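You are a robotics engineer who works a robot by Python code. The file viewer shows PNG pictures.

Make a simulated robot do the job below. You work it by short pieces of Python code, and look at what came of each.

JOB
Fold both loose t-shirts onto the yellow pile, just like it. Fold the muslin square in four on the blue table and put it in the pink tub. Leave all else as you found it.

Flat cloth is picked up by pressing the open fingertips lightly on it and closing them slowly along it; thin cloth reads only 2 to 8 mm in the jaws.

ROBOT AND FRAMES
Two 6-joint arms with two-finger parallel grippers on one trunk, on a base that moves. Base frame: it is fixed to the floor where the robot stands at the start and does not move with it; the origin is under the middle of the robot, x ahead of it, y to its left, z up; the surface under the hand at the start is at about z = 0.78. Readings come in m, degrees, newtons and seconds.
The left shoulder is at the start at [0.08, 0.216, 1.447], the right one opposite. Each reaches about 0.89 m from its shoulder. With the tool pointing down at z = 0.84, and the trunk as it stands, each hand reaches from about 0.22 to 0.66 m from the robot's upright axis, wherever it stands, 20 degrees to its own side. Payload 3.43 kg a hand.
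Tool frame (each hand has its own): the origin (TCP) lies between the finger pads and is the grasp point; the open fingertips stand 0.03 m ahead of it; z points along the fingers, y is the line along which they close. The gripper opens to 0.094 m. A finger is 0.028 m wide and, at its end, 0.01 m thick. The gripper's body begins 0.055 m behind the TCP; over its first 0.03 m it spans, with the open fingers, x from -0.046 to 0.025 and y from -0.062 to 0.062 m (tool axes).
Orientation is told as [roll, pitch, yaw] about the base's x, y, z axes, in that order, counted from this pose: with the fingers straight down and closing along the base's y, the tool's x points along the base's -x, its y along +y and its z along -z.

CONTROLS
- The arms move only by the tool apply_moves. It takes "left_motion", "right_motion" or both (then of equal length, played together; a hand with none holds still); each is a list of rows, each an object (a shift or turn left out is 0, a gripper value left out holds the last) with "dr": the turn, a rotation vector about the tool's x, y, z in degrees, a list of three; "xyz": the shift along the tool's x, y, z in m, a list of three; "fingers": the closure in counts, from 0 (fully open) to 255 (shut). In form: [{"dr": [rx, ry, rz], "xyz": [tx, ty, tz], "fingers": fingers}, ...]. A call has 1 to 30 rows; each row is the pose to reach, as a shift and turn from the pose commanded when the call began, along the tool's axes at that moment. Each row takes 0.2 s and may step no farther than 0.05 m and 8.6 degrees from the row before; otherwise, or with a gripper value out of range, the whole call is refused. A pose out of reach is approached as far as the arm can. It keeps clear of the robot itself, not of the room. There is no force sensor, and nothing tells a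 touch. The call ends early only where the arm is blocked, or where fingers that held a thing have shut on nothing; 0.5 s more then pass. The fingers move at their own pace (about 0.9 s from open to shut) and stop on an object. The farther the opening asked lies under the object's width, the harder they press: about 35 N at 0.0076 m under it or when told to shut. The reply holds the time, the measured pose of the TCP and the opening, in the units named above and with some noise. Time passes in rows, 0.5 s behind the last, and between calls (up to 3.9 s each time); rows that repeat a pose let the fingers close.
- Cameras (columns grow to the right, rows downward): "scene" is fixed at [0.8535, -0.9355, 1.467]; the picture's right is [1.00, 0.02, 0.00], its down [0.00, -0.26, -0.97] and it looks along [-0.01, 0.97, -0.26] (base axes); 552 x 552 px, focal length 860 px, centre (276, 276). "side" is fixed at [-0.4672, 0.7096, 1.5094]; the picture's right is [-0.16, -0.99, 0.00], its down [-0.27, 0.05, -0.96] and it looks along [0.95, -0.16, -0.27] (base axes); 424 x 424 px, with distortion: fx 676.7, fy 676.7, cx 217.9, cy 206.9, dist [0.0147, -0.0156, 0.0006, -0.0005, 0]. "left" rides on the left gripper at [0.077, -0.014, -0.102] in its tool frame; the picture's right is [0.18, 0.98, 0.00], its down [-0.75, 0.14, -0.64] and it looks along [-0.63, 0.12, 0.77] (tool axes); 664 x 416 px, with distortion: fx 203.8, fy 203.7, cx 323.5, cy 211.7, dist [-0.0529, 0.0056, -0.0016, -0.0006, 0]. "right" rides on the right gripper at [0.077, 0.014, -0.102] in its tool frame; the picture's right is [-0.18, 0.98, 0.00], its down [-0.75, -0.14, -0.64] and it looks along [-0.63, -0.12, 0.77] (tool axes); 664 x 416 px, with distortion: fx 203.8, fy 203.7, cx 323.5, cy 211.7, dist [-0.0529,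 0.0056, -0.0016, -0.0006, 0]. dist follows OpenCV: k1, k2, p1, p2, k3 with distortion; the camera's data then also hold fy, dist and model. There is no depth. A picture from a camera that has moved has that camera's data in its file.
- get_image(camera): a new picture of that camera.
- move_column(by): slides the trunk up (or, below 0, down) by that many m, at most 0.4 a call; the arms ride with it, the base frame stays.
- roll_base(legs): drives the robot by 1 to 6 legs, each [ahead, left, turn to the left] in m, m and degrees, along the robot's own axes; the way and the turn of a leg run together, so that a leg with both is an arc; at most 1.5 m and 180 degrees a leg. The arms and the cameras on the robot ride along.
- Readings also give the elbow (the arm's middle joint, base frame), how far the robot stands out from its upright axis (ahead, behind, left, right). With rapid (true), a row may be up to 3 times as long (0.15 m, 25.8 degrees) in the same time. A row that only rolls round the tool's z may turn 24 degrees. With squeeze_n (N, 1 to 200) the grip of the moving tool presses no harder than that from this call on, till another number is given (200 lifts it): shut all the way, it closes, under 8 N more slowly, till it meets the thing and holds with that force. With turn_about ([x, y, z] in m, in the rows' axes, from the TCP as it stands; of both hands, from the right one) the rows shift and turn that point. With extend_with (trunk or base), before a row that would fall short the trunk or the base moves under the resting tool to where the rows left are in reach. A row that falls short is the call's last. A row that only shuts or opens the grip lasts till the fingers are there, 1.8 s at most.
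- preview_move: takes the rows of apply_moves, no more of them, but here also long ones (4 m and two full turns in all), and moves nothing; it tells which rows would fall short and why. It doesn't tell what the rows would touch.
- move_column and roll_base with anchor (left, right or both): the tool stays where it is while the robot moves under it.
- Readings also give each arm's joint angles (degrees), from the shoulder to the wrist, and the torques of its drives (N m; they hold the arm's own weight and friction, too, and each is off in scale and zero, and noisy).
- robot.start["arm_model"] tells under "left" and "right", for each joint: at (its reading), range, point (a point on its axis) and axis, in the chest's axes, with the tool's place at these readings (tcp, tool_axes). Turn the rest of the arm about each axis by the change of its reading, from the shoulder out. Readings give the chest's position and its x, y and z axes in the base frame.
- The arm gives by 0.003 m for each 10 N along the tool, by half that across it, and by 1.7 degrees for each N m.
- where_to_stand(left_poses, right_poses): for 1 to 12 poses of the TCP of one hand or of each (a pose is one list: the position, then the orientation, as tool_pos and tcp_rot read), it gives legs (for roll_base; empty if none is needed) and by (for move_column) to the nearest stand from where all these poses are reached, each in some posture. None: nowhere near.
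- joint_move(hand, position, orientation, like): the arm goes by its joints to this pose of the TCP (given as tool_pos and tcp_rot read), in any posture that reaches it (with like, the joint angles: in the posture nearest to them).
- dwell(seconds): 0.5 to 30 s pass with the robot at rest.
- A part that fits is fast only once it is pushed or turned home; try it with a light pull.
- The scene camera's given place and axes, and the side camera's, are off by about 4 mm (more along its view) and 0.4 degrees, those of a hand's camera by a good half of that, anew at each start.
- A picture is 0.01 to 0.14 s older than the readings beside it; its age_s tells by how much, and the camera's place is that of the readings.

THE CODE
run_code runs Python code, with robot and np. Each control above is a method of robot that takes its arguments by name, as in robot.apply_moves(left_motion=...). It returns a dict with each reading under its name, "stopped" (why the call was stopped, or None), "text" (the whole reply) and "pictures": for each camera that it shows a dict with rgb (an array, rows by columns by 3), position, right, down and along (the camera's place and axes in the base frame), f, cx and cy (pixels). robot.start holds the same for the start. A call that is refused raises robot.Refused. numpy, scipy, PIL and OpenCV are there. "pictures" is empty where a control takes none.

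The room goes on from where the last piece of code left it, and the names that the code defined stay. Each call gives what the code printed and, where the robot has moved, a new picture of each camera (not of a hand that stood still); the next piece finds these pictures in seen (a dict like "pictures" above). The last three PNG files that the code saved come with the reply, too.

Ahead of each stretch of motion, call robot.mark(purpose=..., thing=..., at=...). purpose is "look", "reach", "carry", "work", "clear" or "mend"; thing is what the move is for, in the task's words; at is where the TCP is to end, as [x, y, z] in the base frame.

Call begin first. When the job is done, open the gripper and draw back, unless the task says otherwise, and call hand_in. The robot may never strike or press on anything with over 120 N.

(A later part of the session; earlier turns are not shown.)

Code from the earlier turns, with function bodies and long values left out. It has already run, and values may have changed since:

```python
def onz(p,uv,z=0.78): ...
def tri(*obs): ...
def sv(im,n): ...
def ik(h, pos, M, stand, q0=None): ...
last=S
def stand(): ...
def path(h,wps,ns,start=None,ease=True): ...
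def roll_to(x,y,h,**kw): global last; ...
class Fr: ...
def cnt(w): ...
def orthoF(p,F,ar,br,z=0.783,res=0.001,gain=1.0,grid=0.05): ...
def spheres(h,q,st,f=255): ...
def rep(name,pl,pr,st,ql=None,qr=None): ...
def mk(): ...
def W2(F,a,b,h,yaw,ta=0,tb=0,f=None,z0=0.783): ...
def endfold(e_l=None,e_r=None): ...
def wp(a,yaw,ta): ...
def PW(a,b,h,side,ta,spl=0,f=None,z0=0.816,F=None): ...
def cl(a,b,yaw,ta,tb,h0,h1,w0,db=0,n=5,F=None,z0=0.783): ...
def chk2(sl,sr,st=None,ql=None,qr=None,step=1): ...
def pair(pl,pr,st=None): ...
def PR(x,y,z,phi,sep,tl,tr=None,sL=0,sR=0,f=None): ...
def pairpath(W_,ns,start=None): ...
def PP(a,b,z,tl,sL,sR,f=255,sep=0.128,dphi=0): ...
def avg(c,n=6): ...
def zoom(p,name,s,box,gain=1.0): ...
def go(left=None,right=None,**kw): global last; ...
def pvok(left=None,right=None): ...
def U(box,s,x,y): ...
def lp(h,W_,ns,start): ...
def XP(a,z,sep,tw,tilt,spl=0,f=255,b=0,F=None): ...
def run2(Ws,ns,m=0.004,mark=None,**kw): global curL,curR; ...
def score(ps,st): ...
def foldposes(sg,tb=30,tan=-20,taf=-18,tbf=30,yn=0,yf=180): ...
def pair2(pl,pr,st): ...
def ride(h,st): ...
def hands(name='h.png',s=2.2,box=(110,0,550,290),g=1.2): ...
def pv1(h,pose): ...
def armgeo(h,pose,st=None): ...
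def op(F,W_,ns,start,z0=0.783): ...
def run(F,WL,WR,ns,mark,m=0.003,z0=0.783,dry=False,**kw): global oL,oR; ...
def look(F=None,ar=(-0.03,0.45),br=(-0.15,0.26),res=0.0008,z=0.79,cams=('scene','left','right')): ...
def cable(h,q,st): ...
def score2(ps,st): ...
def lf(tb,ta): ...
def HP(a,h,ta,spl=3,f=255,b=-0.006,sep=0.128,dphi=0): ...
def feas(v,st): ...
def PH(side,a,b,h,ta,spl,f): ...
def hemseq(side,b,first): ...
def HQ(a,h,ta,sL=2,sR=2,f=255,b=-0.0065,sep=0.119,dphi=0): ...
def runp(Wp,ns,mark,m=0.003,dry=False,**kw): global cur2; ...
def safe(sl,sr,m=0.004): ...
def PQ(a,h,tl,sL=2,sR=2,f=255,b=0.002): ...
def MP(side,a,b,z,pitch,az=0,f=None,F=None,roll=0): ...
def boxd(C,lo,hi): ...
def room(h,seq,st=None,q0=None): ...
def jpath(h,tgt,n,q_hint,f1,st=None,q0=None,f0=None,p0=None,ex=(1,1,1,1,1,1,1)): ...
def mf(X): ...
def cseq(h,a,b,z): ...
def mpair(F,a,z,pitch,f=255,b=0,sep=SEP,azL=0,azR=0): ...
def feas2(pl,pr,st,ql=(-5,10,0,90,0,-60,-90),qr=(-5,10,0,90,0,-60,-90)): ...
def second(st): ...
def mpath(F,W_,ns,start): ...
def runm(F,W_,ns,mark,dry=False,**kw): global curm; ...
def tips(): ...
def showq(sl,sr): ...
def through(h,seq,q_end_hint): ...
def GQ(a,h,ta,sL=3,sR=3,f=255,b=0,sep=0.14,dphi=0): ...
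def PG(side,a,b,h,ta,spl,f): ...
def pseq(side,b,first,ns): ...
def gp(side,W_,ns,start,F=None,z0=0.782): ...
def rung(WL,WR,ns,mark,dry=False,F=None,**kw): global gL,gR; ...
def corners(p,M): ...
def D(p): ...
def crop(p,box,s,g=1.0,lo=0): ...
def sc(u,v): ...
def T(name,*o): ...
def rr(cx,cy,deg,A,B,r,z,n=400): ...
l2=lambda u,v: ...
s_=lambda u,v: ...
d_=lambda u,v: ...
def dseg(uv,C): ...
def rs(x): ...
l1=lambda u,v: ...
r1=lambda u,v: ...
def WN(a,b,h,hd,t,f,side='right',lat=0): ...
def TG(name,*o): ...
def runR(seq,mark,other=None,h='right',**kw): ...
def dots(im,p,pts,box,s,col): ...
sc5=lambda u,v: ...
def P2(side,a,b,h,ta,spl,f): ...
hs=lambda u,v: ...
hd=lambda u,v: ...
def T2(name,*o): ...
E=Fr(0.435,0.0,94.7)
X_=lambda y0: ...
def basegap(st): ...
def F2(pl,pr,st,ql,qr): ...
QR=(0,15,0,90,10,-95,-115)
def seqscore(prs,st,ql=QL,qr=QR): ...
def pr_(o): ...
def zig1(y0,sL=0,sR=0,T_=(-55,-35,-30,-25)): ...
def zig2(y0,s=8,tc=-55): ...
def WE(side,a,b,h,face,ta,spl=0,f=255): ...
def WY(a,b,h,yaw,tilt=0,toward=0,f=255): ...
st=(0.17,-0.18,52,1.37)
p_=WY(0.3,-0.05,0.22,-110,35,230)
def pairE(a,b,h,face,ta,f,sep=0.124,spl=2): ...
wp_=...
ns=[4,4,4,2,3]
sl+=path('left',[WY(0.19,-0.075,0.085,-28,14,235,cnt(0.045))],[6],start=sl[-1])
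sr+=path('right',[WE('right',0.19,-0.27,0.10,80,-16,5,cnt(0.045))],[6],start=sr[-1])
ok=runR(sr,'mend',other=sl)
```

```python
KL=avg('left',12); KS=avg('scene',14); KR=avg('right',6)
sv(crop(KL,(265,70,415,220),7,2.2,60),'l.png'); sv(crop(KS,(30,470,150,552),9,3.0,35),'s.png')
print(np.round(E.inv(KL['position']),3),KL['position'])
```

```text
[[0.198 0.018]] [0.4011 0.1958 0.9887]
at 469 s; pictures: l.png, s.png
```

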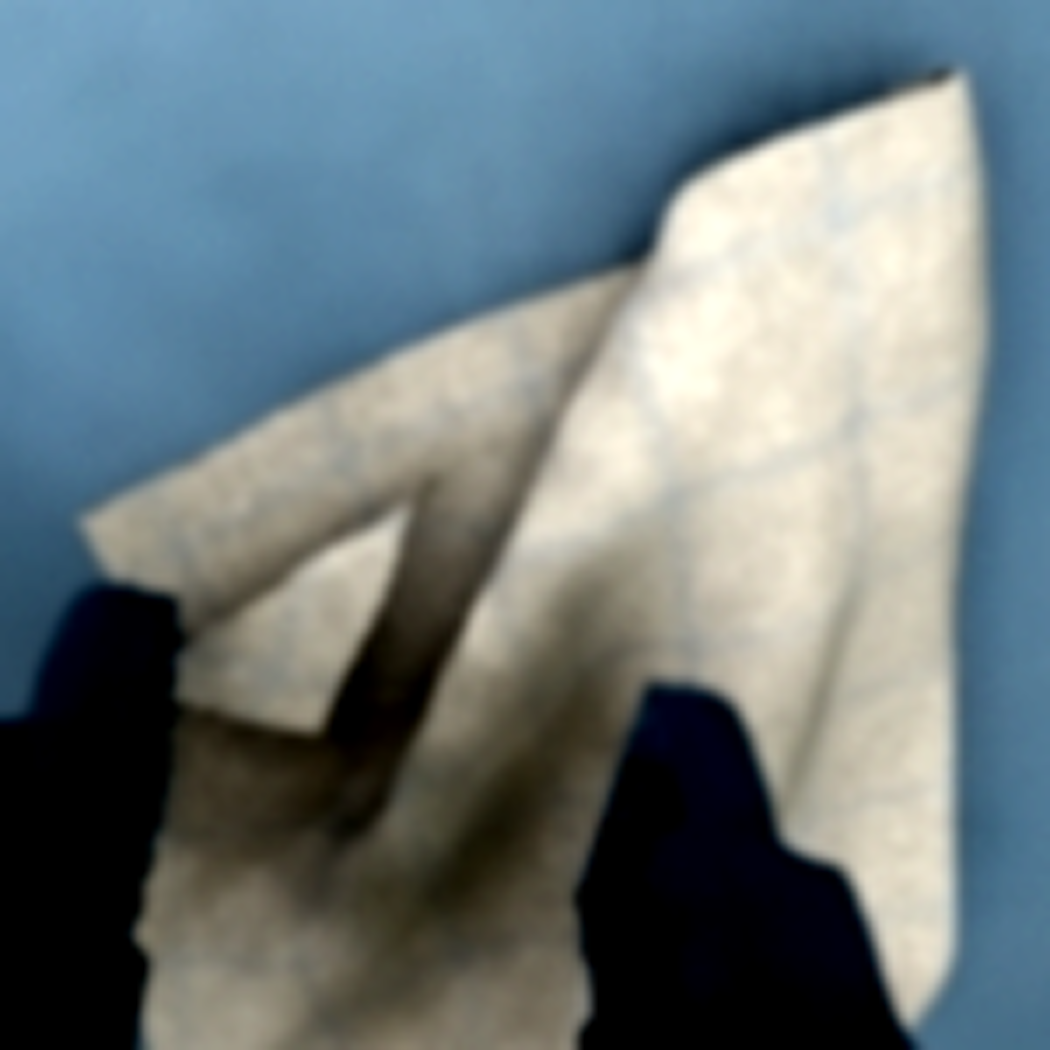

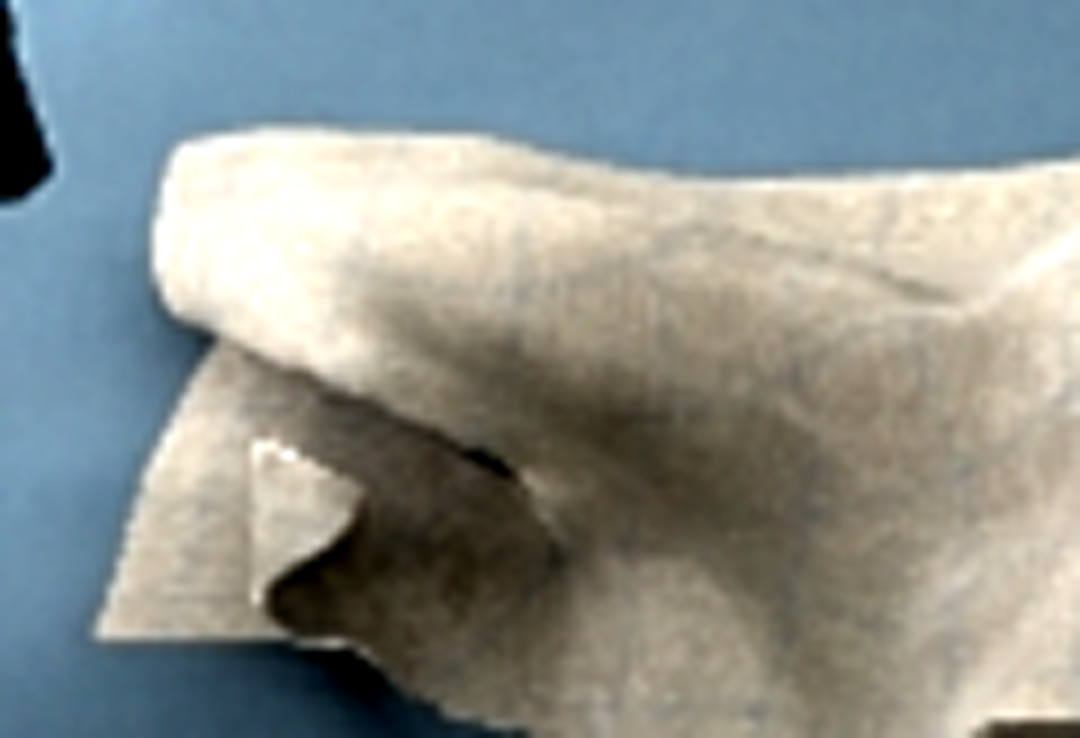

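```python
kl=lambda u,v:(KL,(265+u/7-.43,70+v/7-.43)); ks=lambda u,v:(KS,(30+u/9-.44+3,470+v/9-.44-3.9))
def TE(name,*o):
    X,r=tri(*o); print(name,np.round(E.inv(X),4),X[2],r); return X
TE('K2',kl(80,520),ks(93,640)); TE('K1 tip',kl(322,735),ks(365,492)); TE('hinge far',kl(410,505),ks(255,442)); TE('hinge near',kl(165,675),ks(258,600)); TE('pleat',kl(680,190),ks(160,270)); TE('pleat end',kl(350,850),ks(560,550))
print(np.round(E.inv(onz(*kl(80,520),0.782)[0]),4))
```

```text
K2 [[ 0.1616 -0.0748]] 0.7825 [0.0028, 0.0028]
K1 tip [[ 0.1791 -0.1172]] 0.7973 [0.0018, 0.0018]
hinge far [[ 0.2075 -0.093 ]] 0.7899 [0.0031, 0.0031]
hinge near [[ 0.1612 -0.1013]] 0.7884 [0.0031, 0.0031]
pleat [[ 0.2577 -0.0675]] 0.794 [0.0042, 0.0042]
pleat end [[ 0.1727 -0.1488]] 0.7888 [0.0022, 0.0022]
[[ 0.1606 -0.0722]]
at 469 s; pictures: none, as the robot has not moved
```

```python
sl=path('left',[WY(0.178,-0.107,0.032,-75,6,195,cnt(0.036))],[7])
ok=runR(sl,'mend',h='left')
if ok:
    KL2=avg('left',10); sv(crop(KL2,(240,70,410,230),6,2.0,50),'l.png')
    sv(orthoF(KL2,E,(0.10,0.32),(-0.2,-0.02),z=0.795,res=0.00025,gain=1.3,grid=0.02),'o.png')
```

```text
left n 7 step 0.009 6.8 elbow z 1.03 qmin [-34.  14.   0.  77.  -7. -97. -95.] qmax [-33.  20.   0.  94.   0. -92. -54.] ok []
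clearance 0.061 at 6 end 0.061
room 0.136
t 470.7 stopped None stand [ 0.172 -0.176 52.1    1.369]
left [0.5239, 0.1865, 0.8439] [5.9, -0.1, -75.0] w 0.0355 cmd [0.524  0.1854 0.8438] q [-32.0, 20.3, 0.0, 77.4, 0.6, -91.7, -94.9] tq [0.4, 14.62, -0.11, 6.24, -0.02, 0.04, 0.04]
right [0.6897, 0.2023, 0.9109] [-16.0, -4.9, 171.4] w 0.045 cmd [0.6897 0.2029 0.9107] q [-0.1, 24.2, 0.0, 82.0, 12.0, -94.4, -116.6] tq [-1.25, 9.6, 0.15, 4.93, 0.27, 0.6, 0.13]
at 471 s; pictures: scene, left, side, l.png, o.png
```

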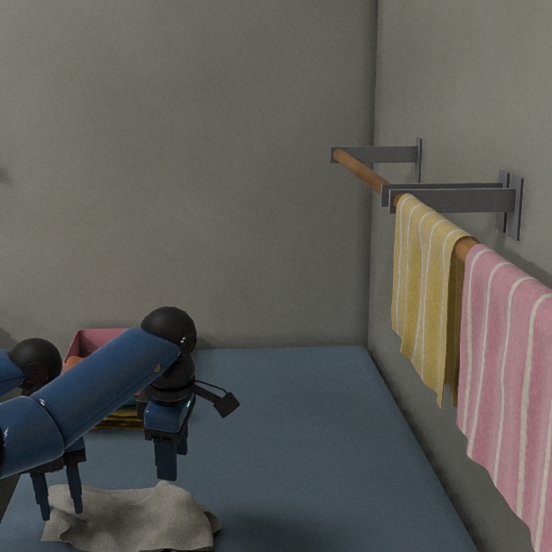

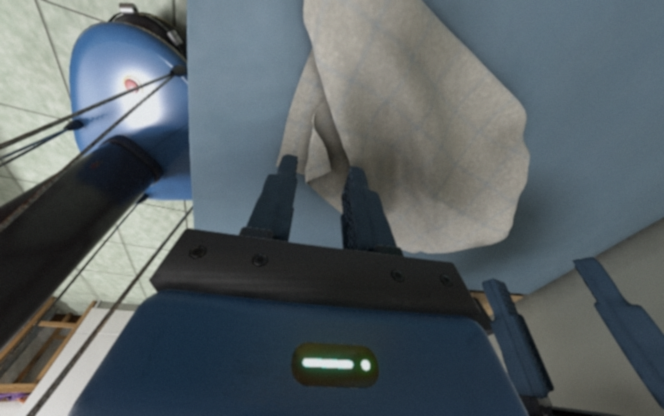

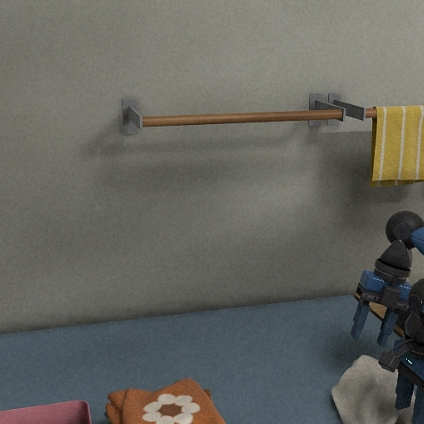

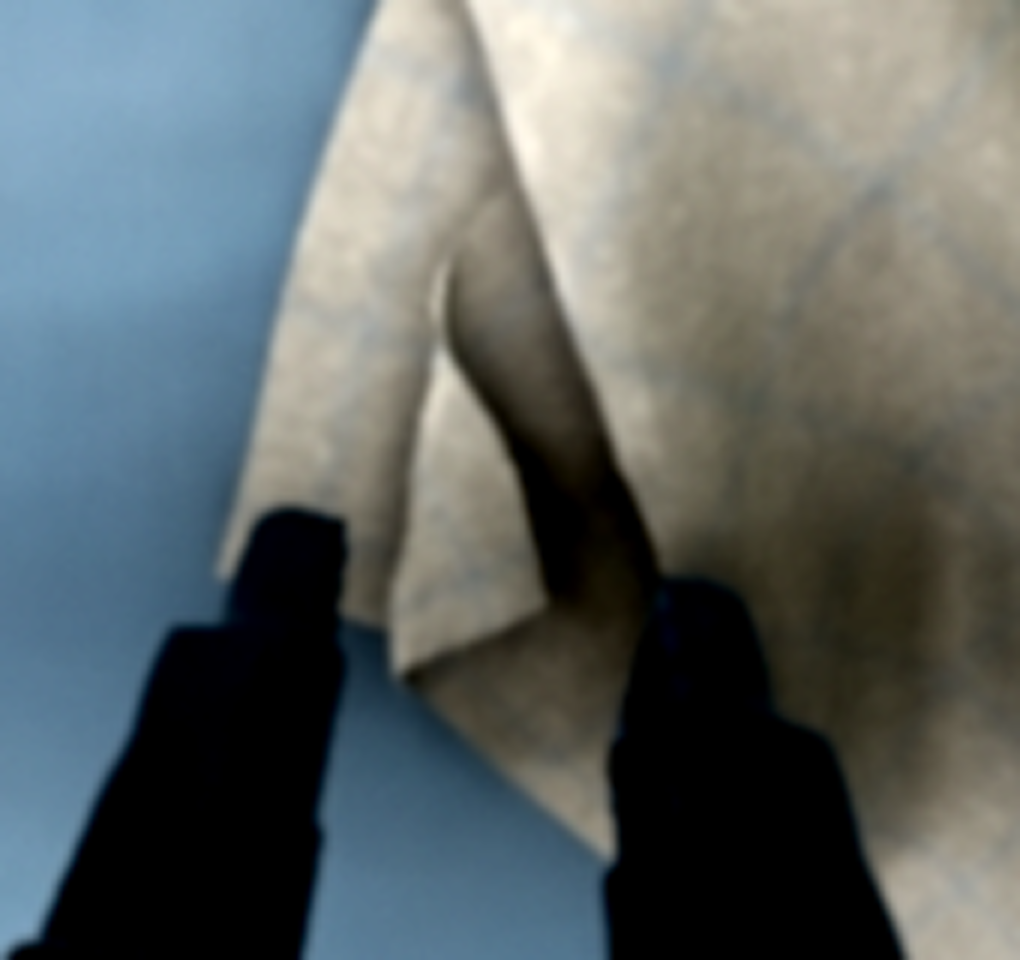

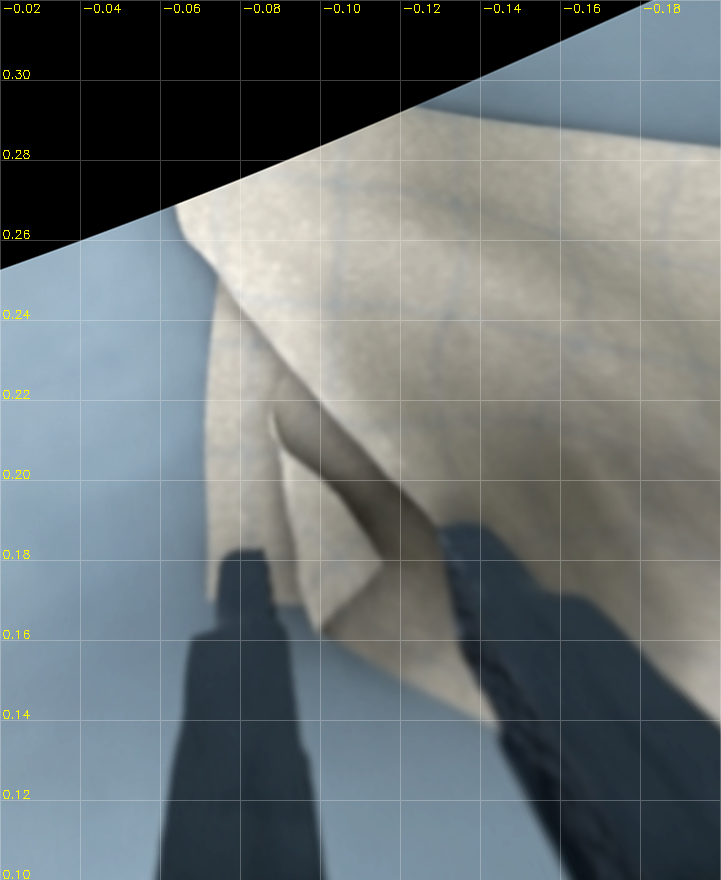

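```python
sl=path('left',[WY(0.177,-0.106,0.0045,-75,6,195,cnt(0.036))],[3])
for x,b in((0.028,-0.104),(0.021,-0.102),(0.015,-0.100)): sl.append(WY(0.177,b,0.0045,-75,6,195,cnt(x)))
sl+=[WY(0.177,-0.099,0.0045,-75,6,195,255)]*2
sl+=path('left',[WY(0.187,-0.093,0.045,-66,8,205)],[4],start=sl[-1])
ok=runR(sl,'mend',h='left')
if ok:
    sv(crop(avg('left',6),(220,30,440,230),4.5,1.8,40),'l.png'); sv(crop(avg('scene',8),(20,450,160,552),7,2.8,30),'s.png')
```

```text
left n 12 step 0.010 2.3 elbow z 1.03 qmin [-33.  17.   0.  73.  -1. -93. -95.] qmax [-32.  20.   0.  84.   1. -87. -87.] ok []
clearance 0.064 at 0 end 0.077
room 0.126
t 473.6 stopped None stand [ 0.172 -0.176 52.1    1.369]
left [0.5084, 0.1929, 0.8565] [8.0, 0.1, -65.8] w 0.0017 cmd [0.5086 0.1922 0.8567] q [-31.2, 17.0, 0.0, 84.3, -0.6, -93.3, -86.6] tq [0.2, 13.95, -0.05, 6.3, -0.15, 0.12, 0.06]
right [0.6899, 0.2025, 0.9107] [-16.0, -4.9, 171.4] w 0.045 cmd [0.6897 0.2029 0.9107] q [-0.1, 24.2, 0.0, 82.0, 12.0, -94.4, -116.6] tq [-0.96, 10.01, -0.2, 4.18, 0.34, 0.52, 0.01]
at 474 s; pictures: scene, left, side, l.png, s.png
```

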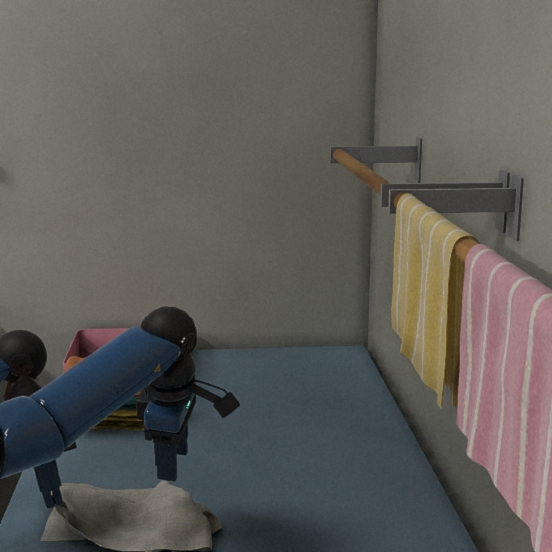

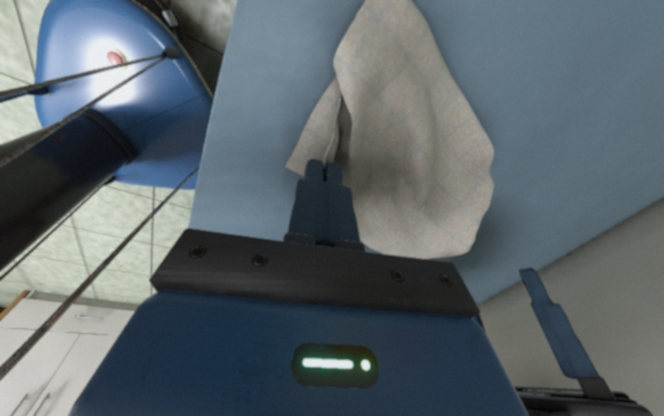

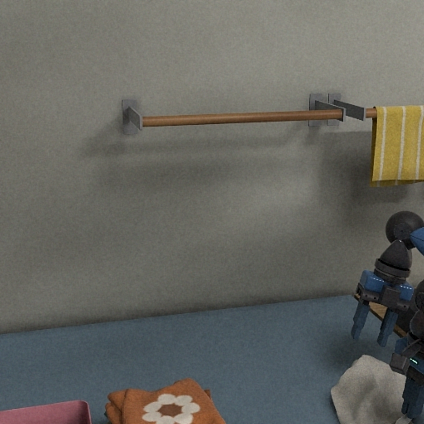

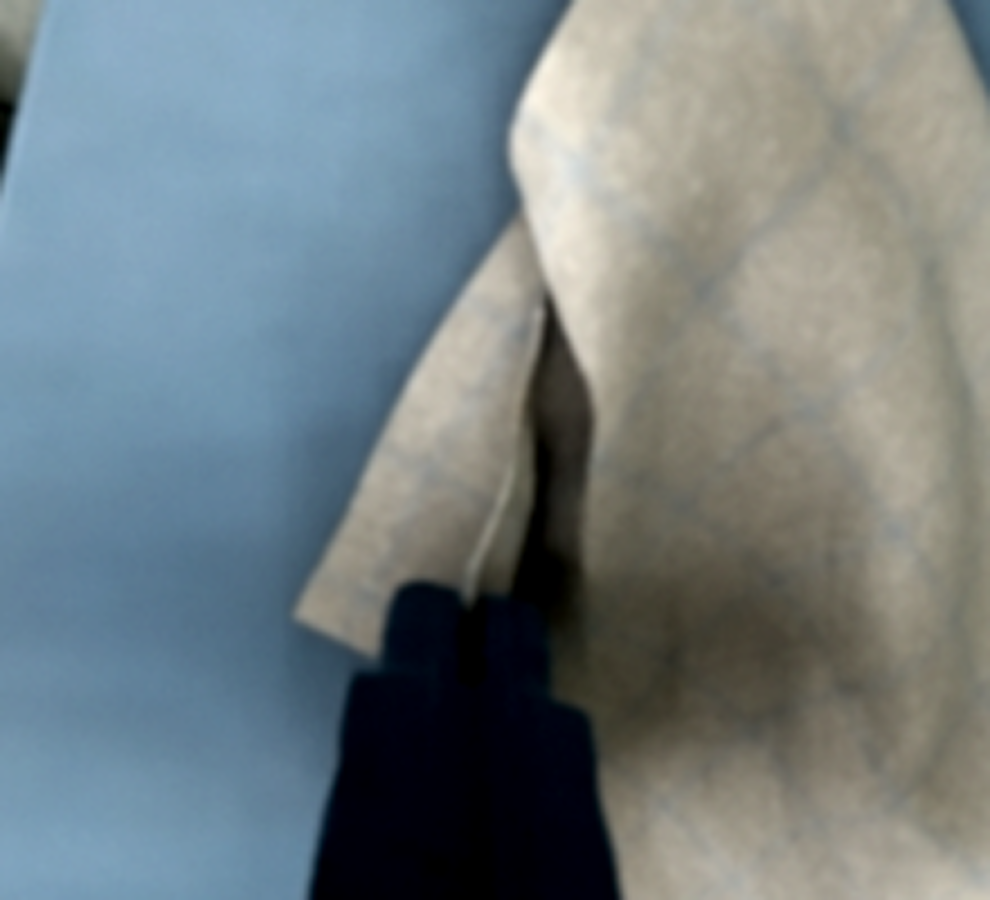

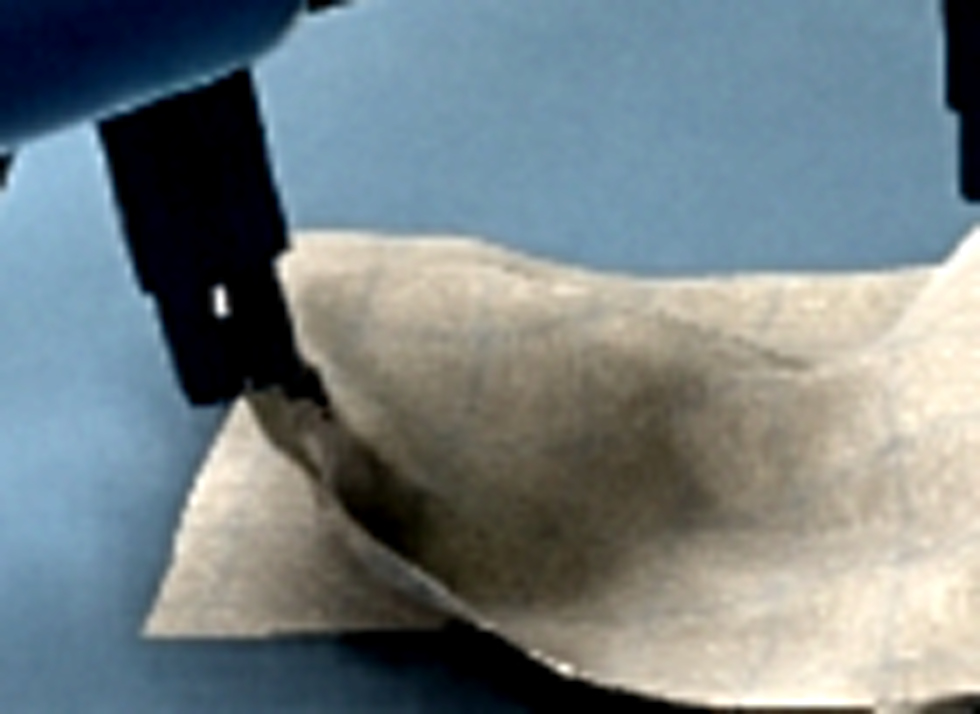

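```python
sl=path('left',[WY(0.26,-0.07,0.125,-15,16,225),WY(0.365,-0.05,0.150,38,24,232)],[7,7])
sr=path('right',[WY(0.12,-0.22,0.12,135,14,250,cnt(0.05)),WE('right',0.178,-0.092,0.045,5,-5,0,cnt(0.052))],[6,8])
ok=runR(sr,'mend',other=sl)
if ok:
    KR2=avg('right',8); sv(crop(KR2,(150,0,520,260),3,1.7,10),'r.png'); sv(crop(avg('scene',8),(0,400,240,552),4.5,2.4,25),'s.png')
    sv(orthoF(KR2,E,(0.08,0.34),(-0.24,0.0),z=0.782,res=0.0003,gain=1.5,grid=0.02),'o.png')
```

```text
left n 14 step 0.017 7.6 elbow z 1.03 qmin [ -31.   15.    0.   88.   -5. -100.  -80.] qmax [-14.  17.   0. 102.  -1. -94.  -2.] ok []
right n 14 step 0.031 5.9 elbow z 1.02 qmin [ -25.    9.    0.   89.   -5. -105. -111.] qmax [  1.  21.   0. 106.  11. -97. -19.] ok []
clearance 0.057 at 13 end 0.057
room 0.128
t 476.9 stopped None stand [ 0.172 -0.176 52.1    1.37 ]
left [0.4476, 0.359, 0.9594] [6.0, -23.2, 36.9] w 0.0017 cmd [0.4474 0.3583 0.9594] q [-13.1, 17.1, 0.0, 100.3, -5.2, -93.9, -2.1] tq [0.23, 13.58, -0.06, 6.15, -0.25, 0.29, -0.03]
right [0.5091, 0.1841, 0.8571] [-5.0, 0.1, 95.2] w 0.0509 cmd [0.5095 0.1847 0.8569] q [-25.1, 14.2, 0.0, 88.6, -4.9, -101.3, -19.2] tq [-0.66, 7.59, 0.07, 3.84, -0.01, 0.32, -0.1]
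at 478 s; pictures: scene, right, left, side, r.png, s.png, o.png
```

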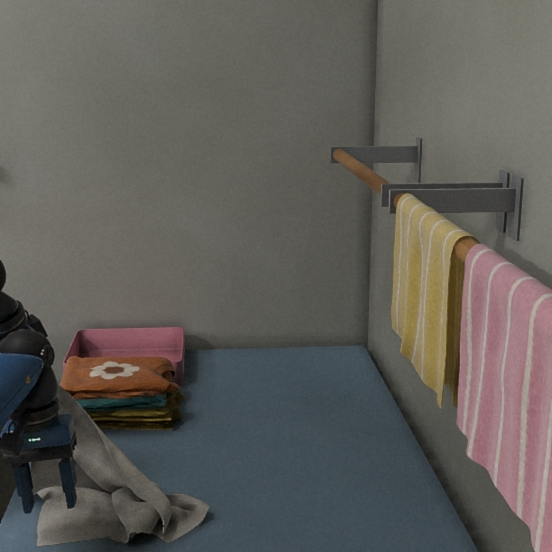

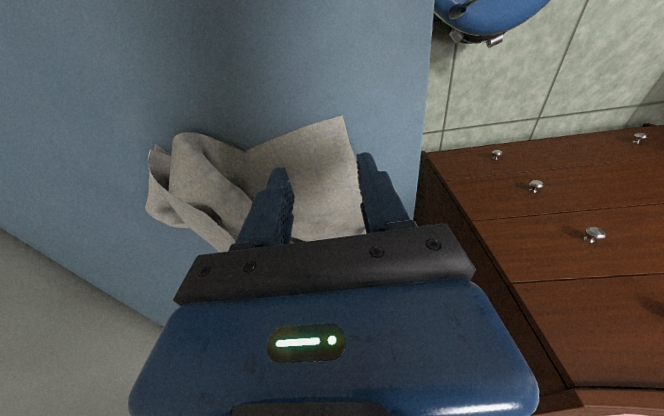

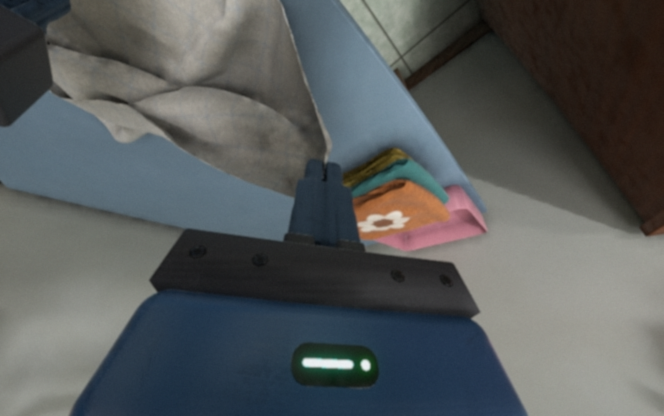

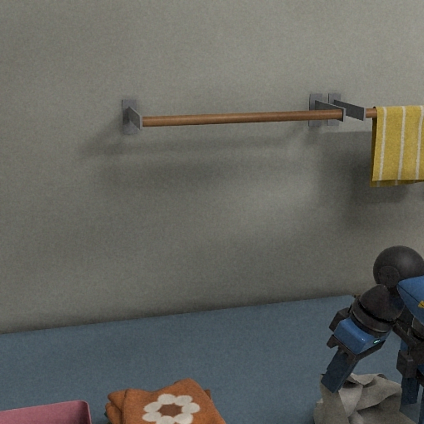

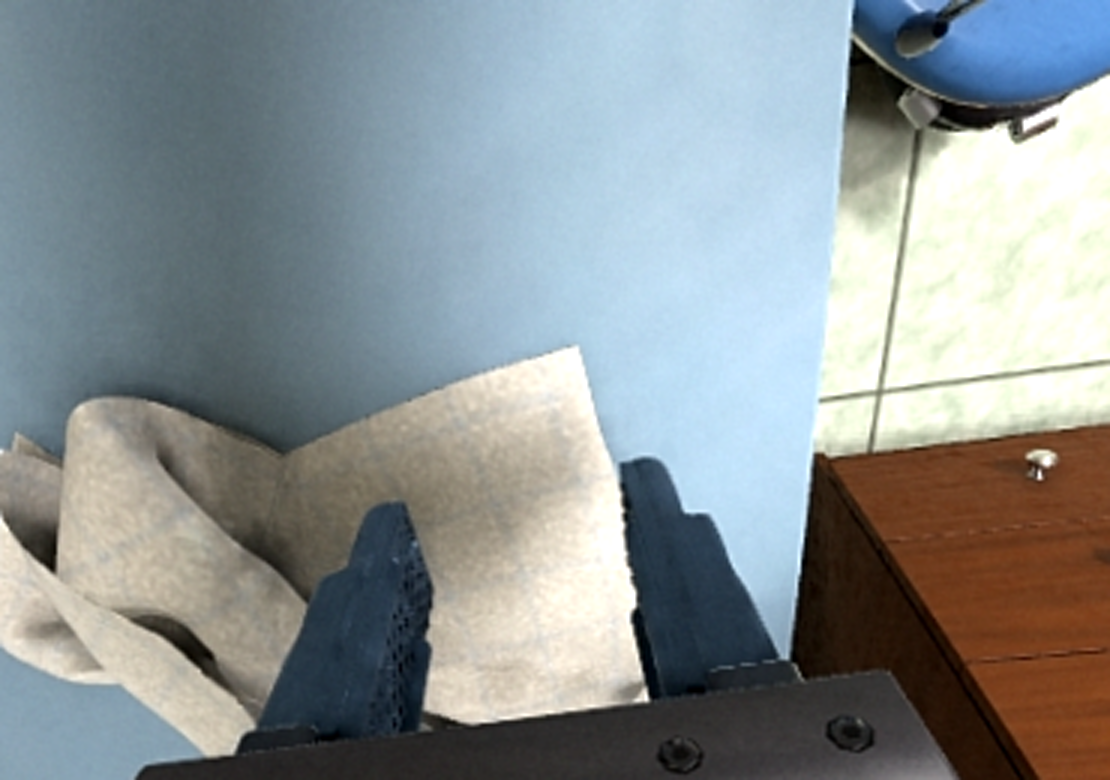

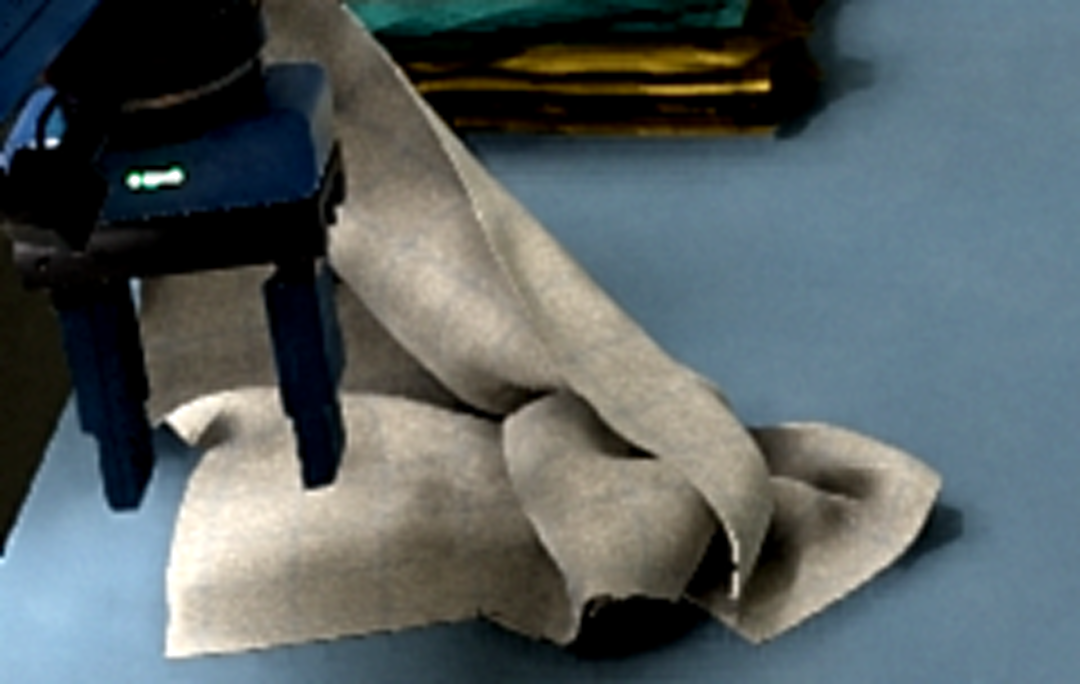

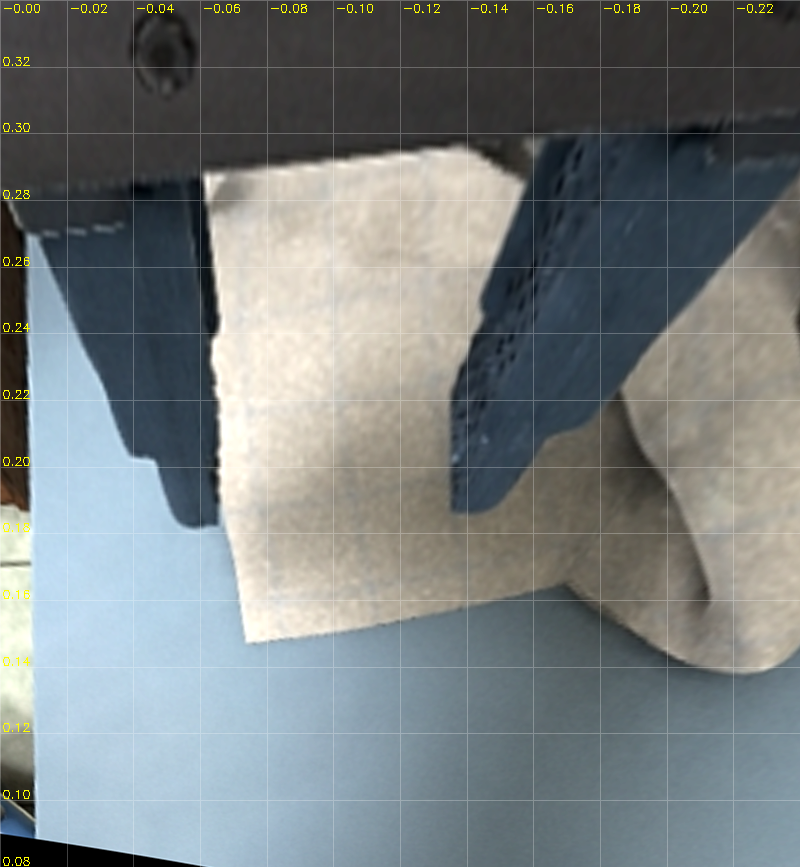

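```python
w0=0.047
sr=path('right',[WE('right',0.168,-0.087,0.012,14,-3,0,cnt(w0)),WE('right',0.168,-0.087,-0.0018,14,-2,0,cnt(w0))],[3,2])
for x in(0.040,0.033,0.027,0.021,0.015): sr.append(WE('right',0.168,-0.087,-0.0022,14,-2,0,cnt(x)))
sr+=[WE('right',0.168,-0.087,-0.0022,14,-2,0,255)]*2
sr+=path('right',[WE('right',0.170,-0.095,0.04,18,-6,0,255)],[4],start=sr[-1])
ok=runR(sr,'mend')
if ok: sv(crop(avg('right',6),(220,60,420,240),5,1.7,10),'r.png'); sv(crop(avg('scene',8),(0,440,160,552),7,2.4,25),'s.png')
```

```text
right n 16 step 0.014 3.1 elbow z 1.02 qmin [-24.  12.   0.  83.  -5. -99. -33.] qmax [-23.  13.   0.  91.  -2. -94. -22.] ok []
clearance 0.062 at 0 end 0.069
room 0.113
t 482.8 stopped None stand [ 0.173 -0.176 52.1    1.369]
left [0.4472, 0.3589, 0.9593] [6.0, -23.2, 36.8] w 0.0017 cmd [0.4474 0.3583 0.9594] q [-13.1, 17.0, 0.0, 100.4, -5.2, -93.9, -2.2] tq [0.53, 13.87, -0.05, 6.11, -0.13, 0.3, 0.04]
right [0.5124, 0.1749, 0.8523] [-6.0, 0.0, 108.0] w 0.0021 cmd [0.5128 0.1762 0.8518] q [-24.5, 11.8, 0.0, 90.9, -5.2, -99.5, -32.6] tq [-1.57, 7.78, 0.06, 3.97, -0.11, 0.31, 0.1]
at 483 s; pictures: scene, right, side, r.png, s.png
```

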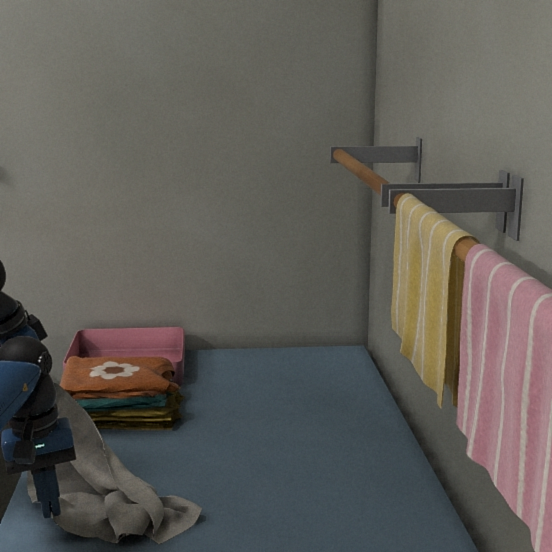

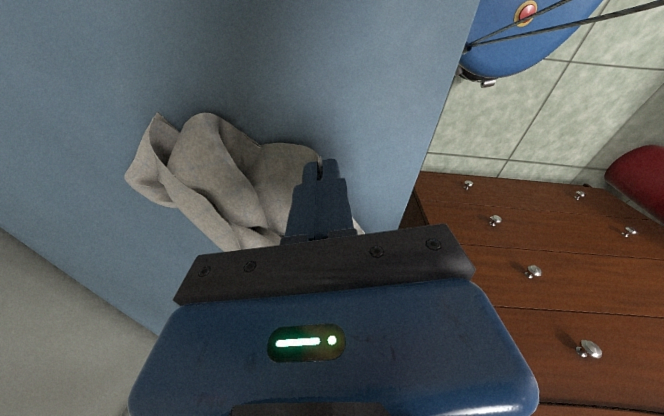

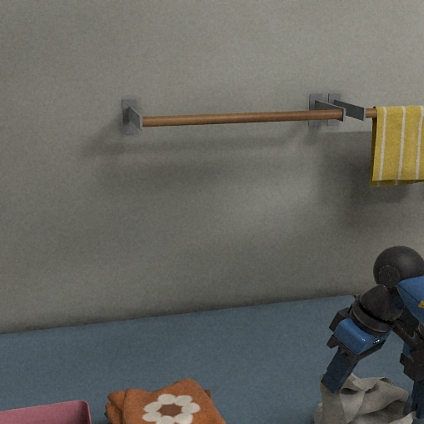

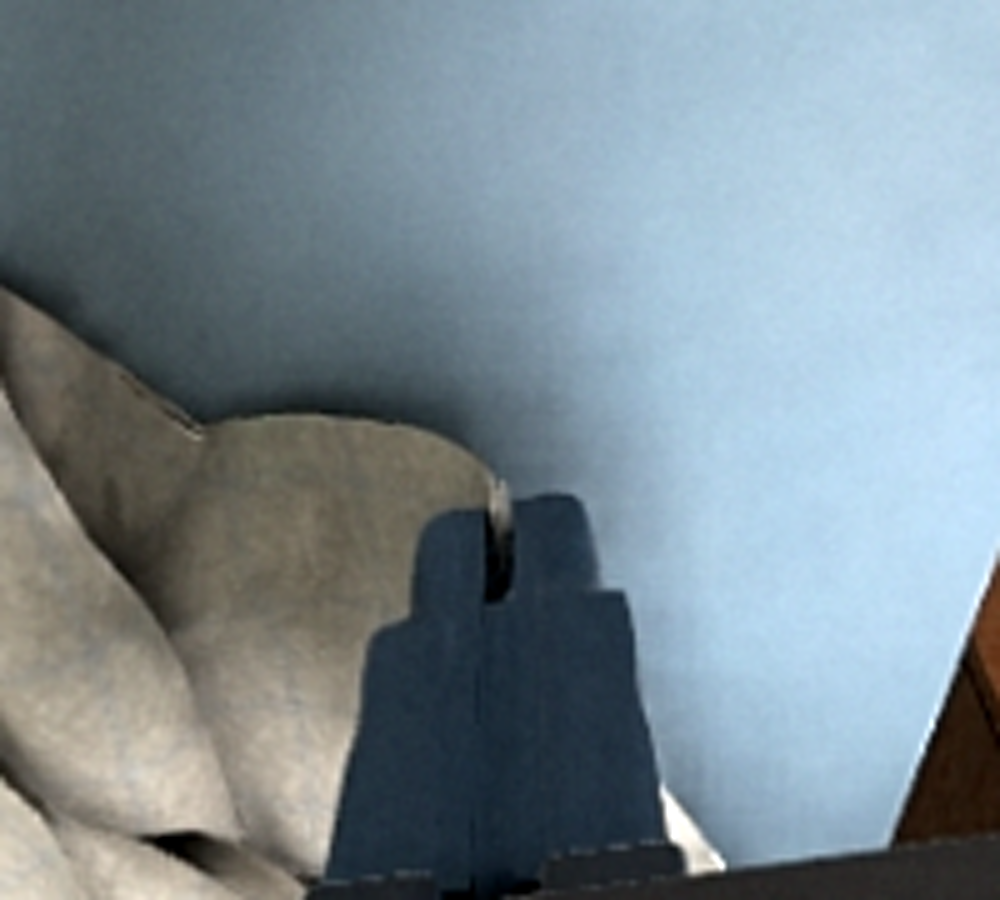

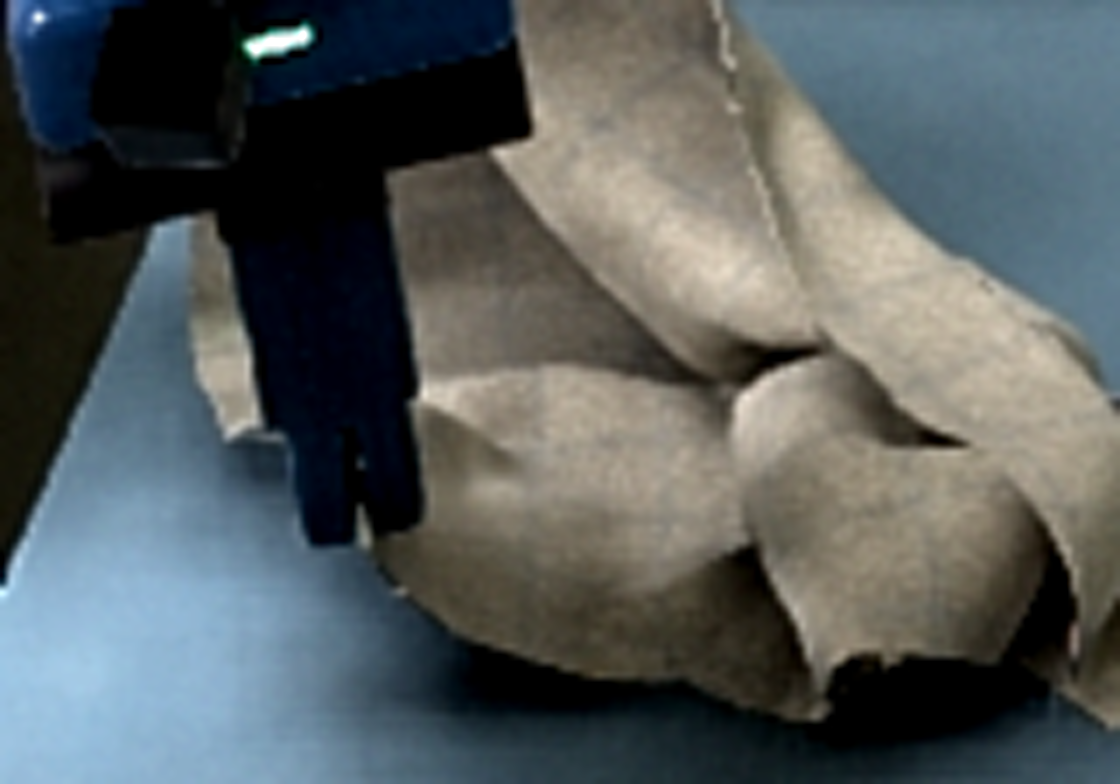

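```python
y0=0.20
def ZL(a,h,t,b=0.014,f=255): return WY(y0+a,b,h,140,t,236,f)
def ZR(a,h,t,b=-0.313,f=255): return WE('right',y0+a,b,h,94.7,-t,-8,f)
sl=path('left',[WY(0.34,-0.035,0.27,88,38,234),ZL(0.03,0.385,58)],[8,9])
sr=path('right',[WE('right',0.15,-0.225,0.22,56,-32,-4),ZR(0.03,0.375,55)],[8,9])
print(max(np.linalg.norm(a_[0]+0.03*a_[1][:,2]-b_[0]-0.03*b_[1][:,2]) for a_,b_ in zip(sl,sr)))
def cables(h,seq,st=None):
    st=st or stand(); q=last[h+'_joint angles']; o=[]
    for p,M,f in seq: q=ik(h,p,M,st,q)[0]; o.append(cable(h,q,st))
    return round(min(o),3)
print(cables('left',sl),cables('right',sr)); print(safe(sl,sr))
print(pr_(seqscore([(ZL(a,h,t),ZR(a,h,t)) for a,h,t in((0.03,0.385,58),(0.0,0.34,55),(0.2,0.19,35),(0.12,0.12,30),(0.0,0.015,30))],stand(),(-40,20,0,100,-20,-100,120),QR)[4]))
```

```text
0.32715286946624805
0.051 0.098
left n 17 step 0.022 6.4 elbow z 1.02 qmin [ -43.    8.    0.  103.  -42. -105.    4.] qmax [-14.  17.   0. 146.  -5. -95. 102.] BAD [(15, np.float64(0.004), np.float64(0.8)), (16, np.float64(0.011), np.float64(2.4))]
right n 17 step 0.031 5.6 elbow z 1.02 qmin [ -23.    9.    0.   97.  -10. -102. -121.] qmax [  8.  29.   0. 123.  33. -92. -39.] ok []
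clearance 0.086 at 0 end 0.169
room 0.126
False
E18:171/51/127 E2:155/39/118 177/123/126 156/110/117 134/67/97
at 483 s; pictures: none, as the robot has not moved
```

```python
st=stand()
for a,h in((0.03,0.385),(0.0,0.34),(0.06,0.385)):
    for t,tw in((50,236),(58,255),(55,270),(50,270),(60,270),(55,285),(45,270)):
        p_=WY(y0+a,0.014,h,140,t,tw); r=ik('left',p_[0],p_[1],st,[-40,20,0,120,-20,-100,100]); print(a,h,t,tw,np.round(r[0]),round(r[1],3),round(cable('left',r[0],st),3))
```

```text
0.03 0.385 50 236 [ -40.   14.    0.  146.  -37. -114.   98.] 0.009 0.06
0.03 0.385 58 255 [ -49.   14.    0.  139.  -59. -111.   93.] 0.0 0.036
0.03 0.385 55 270 [ -50.   18.    0.  130.  -69. -114.   86.] 0.006 0.034
0.03 0.385 50 270 [ -48.   18.    0.  132.  -65. -114.   86.] 0.011 0.037
0.03 0.385 60 270 [ -51.   18.    0.  129.  -72. -114.   87.] 0.001 0.03
0.03 0.385 55 285 [ -50.   20.    0.  122.  -76. -114.   81.] 0.014 0.034
0.03 0.385 45 270 [ -47.   18.    0.  132.  -62. -114.   87.] 0.017 0.041
0.0 0.34 50 236 [ -45.    5.    0.  146.  -38. -109.  107.] 0.001 0.045
0.0 0.34 58 255 [ -55.    7.    0.  136.  -61. -108.  103.] 0.0 0.021
0.0 0.34 55 270 [ -55.   13.    0.  128.  -68. -114.   96.] 0.006 0.021
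0.0 0.34 50 270 [ -53.   13.    0.  129.  -64. -114.   96.] 0.011 0.026
0.0 0.34 60 270 [ -56.   13.    0.  126.  -72. -114.   96.] 0.001 0.017
0.0 0.34 55 285 [ -54.   15.    0.  120.  -74. -114.   90.] 0.017 0.024
0.0 0.34 45 270 [ -51.   12.    0.  131.  -60. -114.   96.] 0.016 0.031
0.06 0.385 50 236 [ -33.   15.    0.  146.  -30. -114.   96.] 0.004 0.076
0.06 0.385 58 255 [ -43.   14.    0.  139.  -55. -108.   91.] 0.0 0.051
0.06 0.385 55 270 [ -45.   19.    0.  130.  -65. -114.   84.] 0.003 0.047
0.06 0.385 50 270 [ -43.   19.    0.  131.  -62. -114.   84.] 0.008 0.05
0.06 0.385 60 270 [ -46.   18.    0.  129.  -68. -112.   85.] 0.0 0.043
0.06 0.385 55 285 [ -45.   22.    0.  122.  -74. -114.   79.] 0.01 0.046
0.06 0.385 45 270 [ -42.   19.    0.  132.  -58. -114.   85.] 0.014 0.054
at 483 s; pictures: none, as the robot has not moved
```

```python
def ZL(a,h,t,b=0.014,f=255,tw=250): return WY(y0+a,b,h,140,t,tw,f)
sl=path('left',[WY(0.34,-0.035,0.27,88,38,240),ZL(0.04,0.378,56)],[8,9])
sr=path('right',[WE('right',0.155,-0.225,0.22,56,-32,-4),ZR(0.04,0.368,55)],[8,9])
print(max(np.linalg.norm(a_[0]+0.03*a_[1][:,2]-b_[0]-0.03*b_[1][:,2]) for a_,b_ in zip(sl,sr)),cables('left',sl))
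ok=runR(sr,'mend',other=sl)
if ok: zoom(avg('scene',8),'s.png',3.6,(0,260,300,552),1.9); zoom(avg('side',8),'d.png',4.5,(244,190,424,424),1.5); hands('h.png',2.0,(110,0,620,280),1.2)
```

```text
0.3271528694662481 0.046
left n 17 step 0.020 6.4 elbow z 1.02 qmin [ -45.   12.    0.  103.  -51. -110.    4.] qmax [-14.  17.   0. 142.  -6. -95.  95.] ok []
right n 17 step 0.031 5.6 elbow z 1.02 qmin [ -23.    9.    0.   97.  -11. -102. -121.] qmax [  7.  29.   0. 123.  32. -90. -39.] ok []
clearance 0.083 at 0 end 0.158
room 0.128
t 486.7 stopped None stand [ 0.173 -0.176 52.1    1.369]
left [0.3926, 0.215, 1.1764] [-54.5, -16.4, 148.5] w 0.0017 cmd [0.3929 0.2147 1.1768] q [-44.4, 11.8, 0.0, 142.0, -51.1, -109.2, 94.7] tq [0.89, 10.04, -0.07, 3.77, -0.64, 0.64, 0.09]
right [0.7252, 0.2399, 1.1673] [-55.2, 4.8, 178.4] w 0.0021 cmd [0.7251 0.2402 1.167 ] q [6.8, 29.7, 0.0, 108.3, 31.9, -90.0, -121.4] tq [-1.09, 10.46, 0.83, 3.98, 0.45, 1.15, 0.06]
at 490 s; pictures: scene, right, left, side, s.png, d.png, h.png
```

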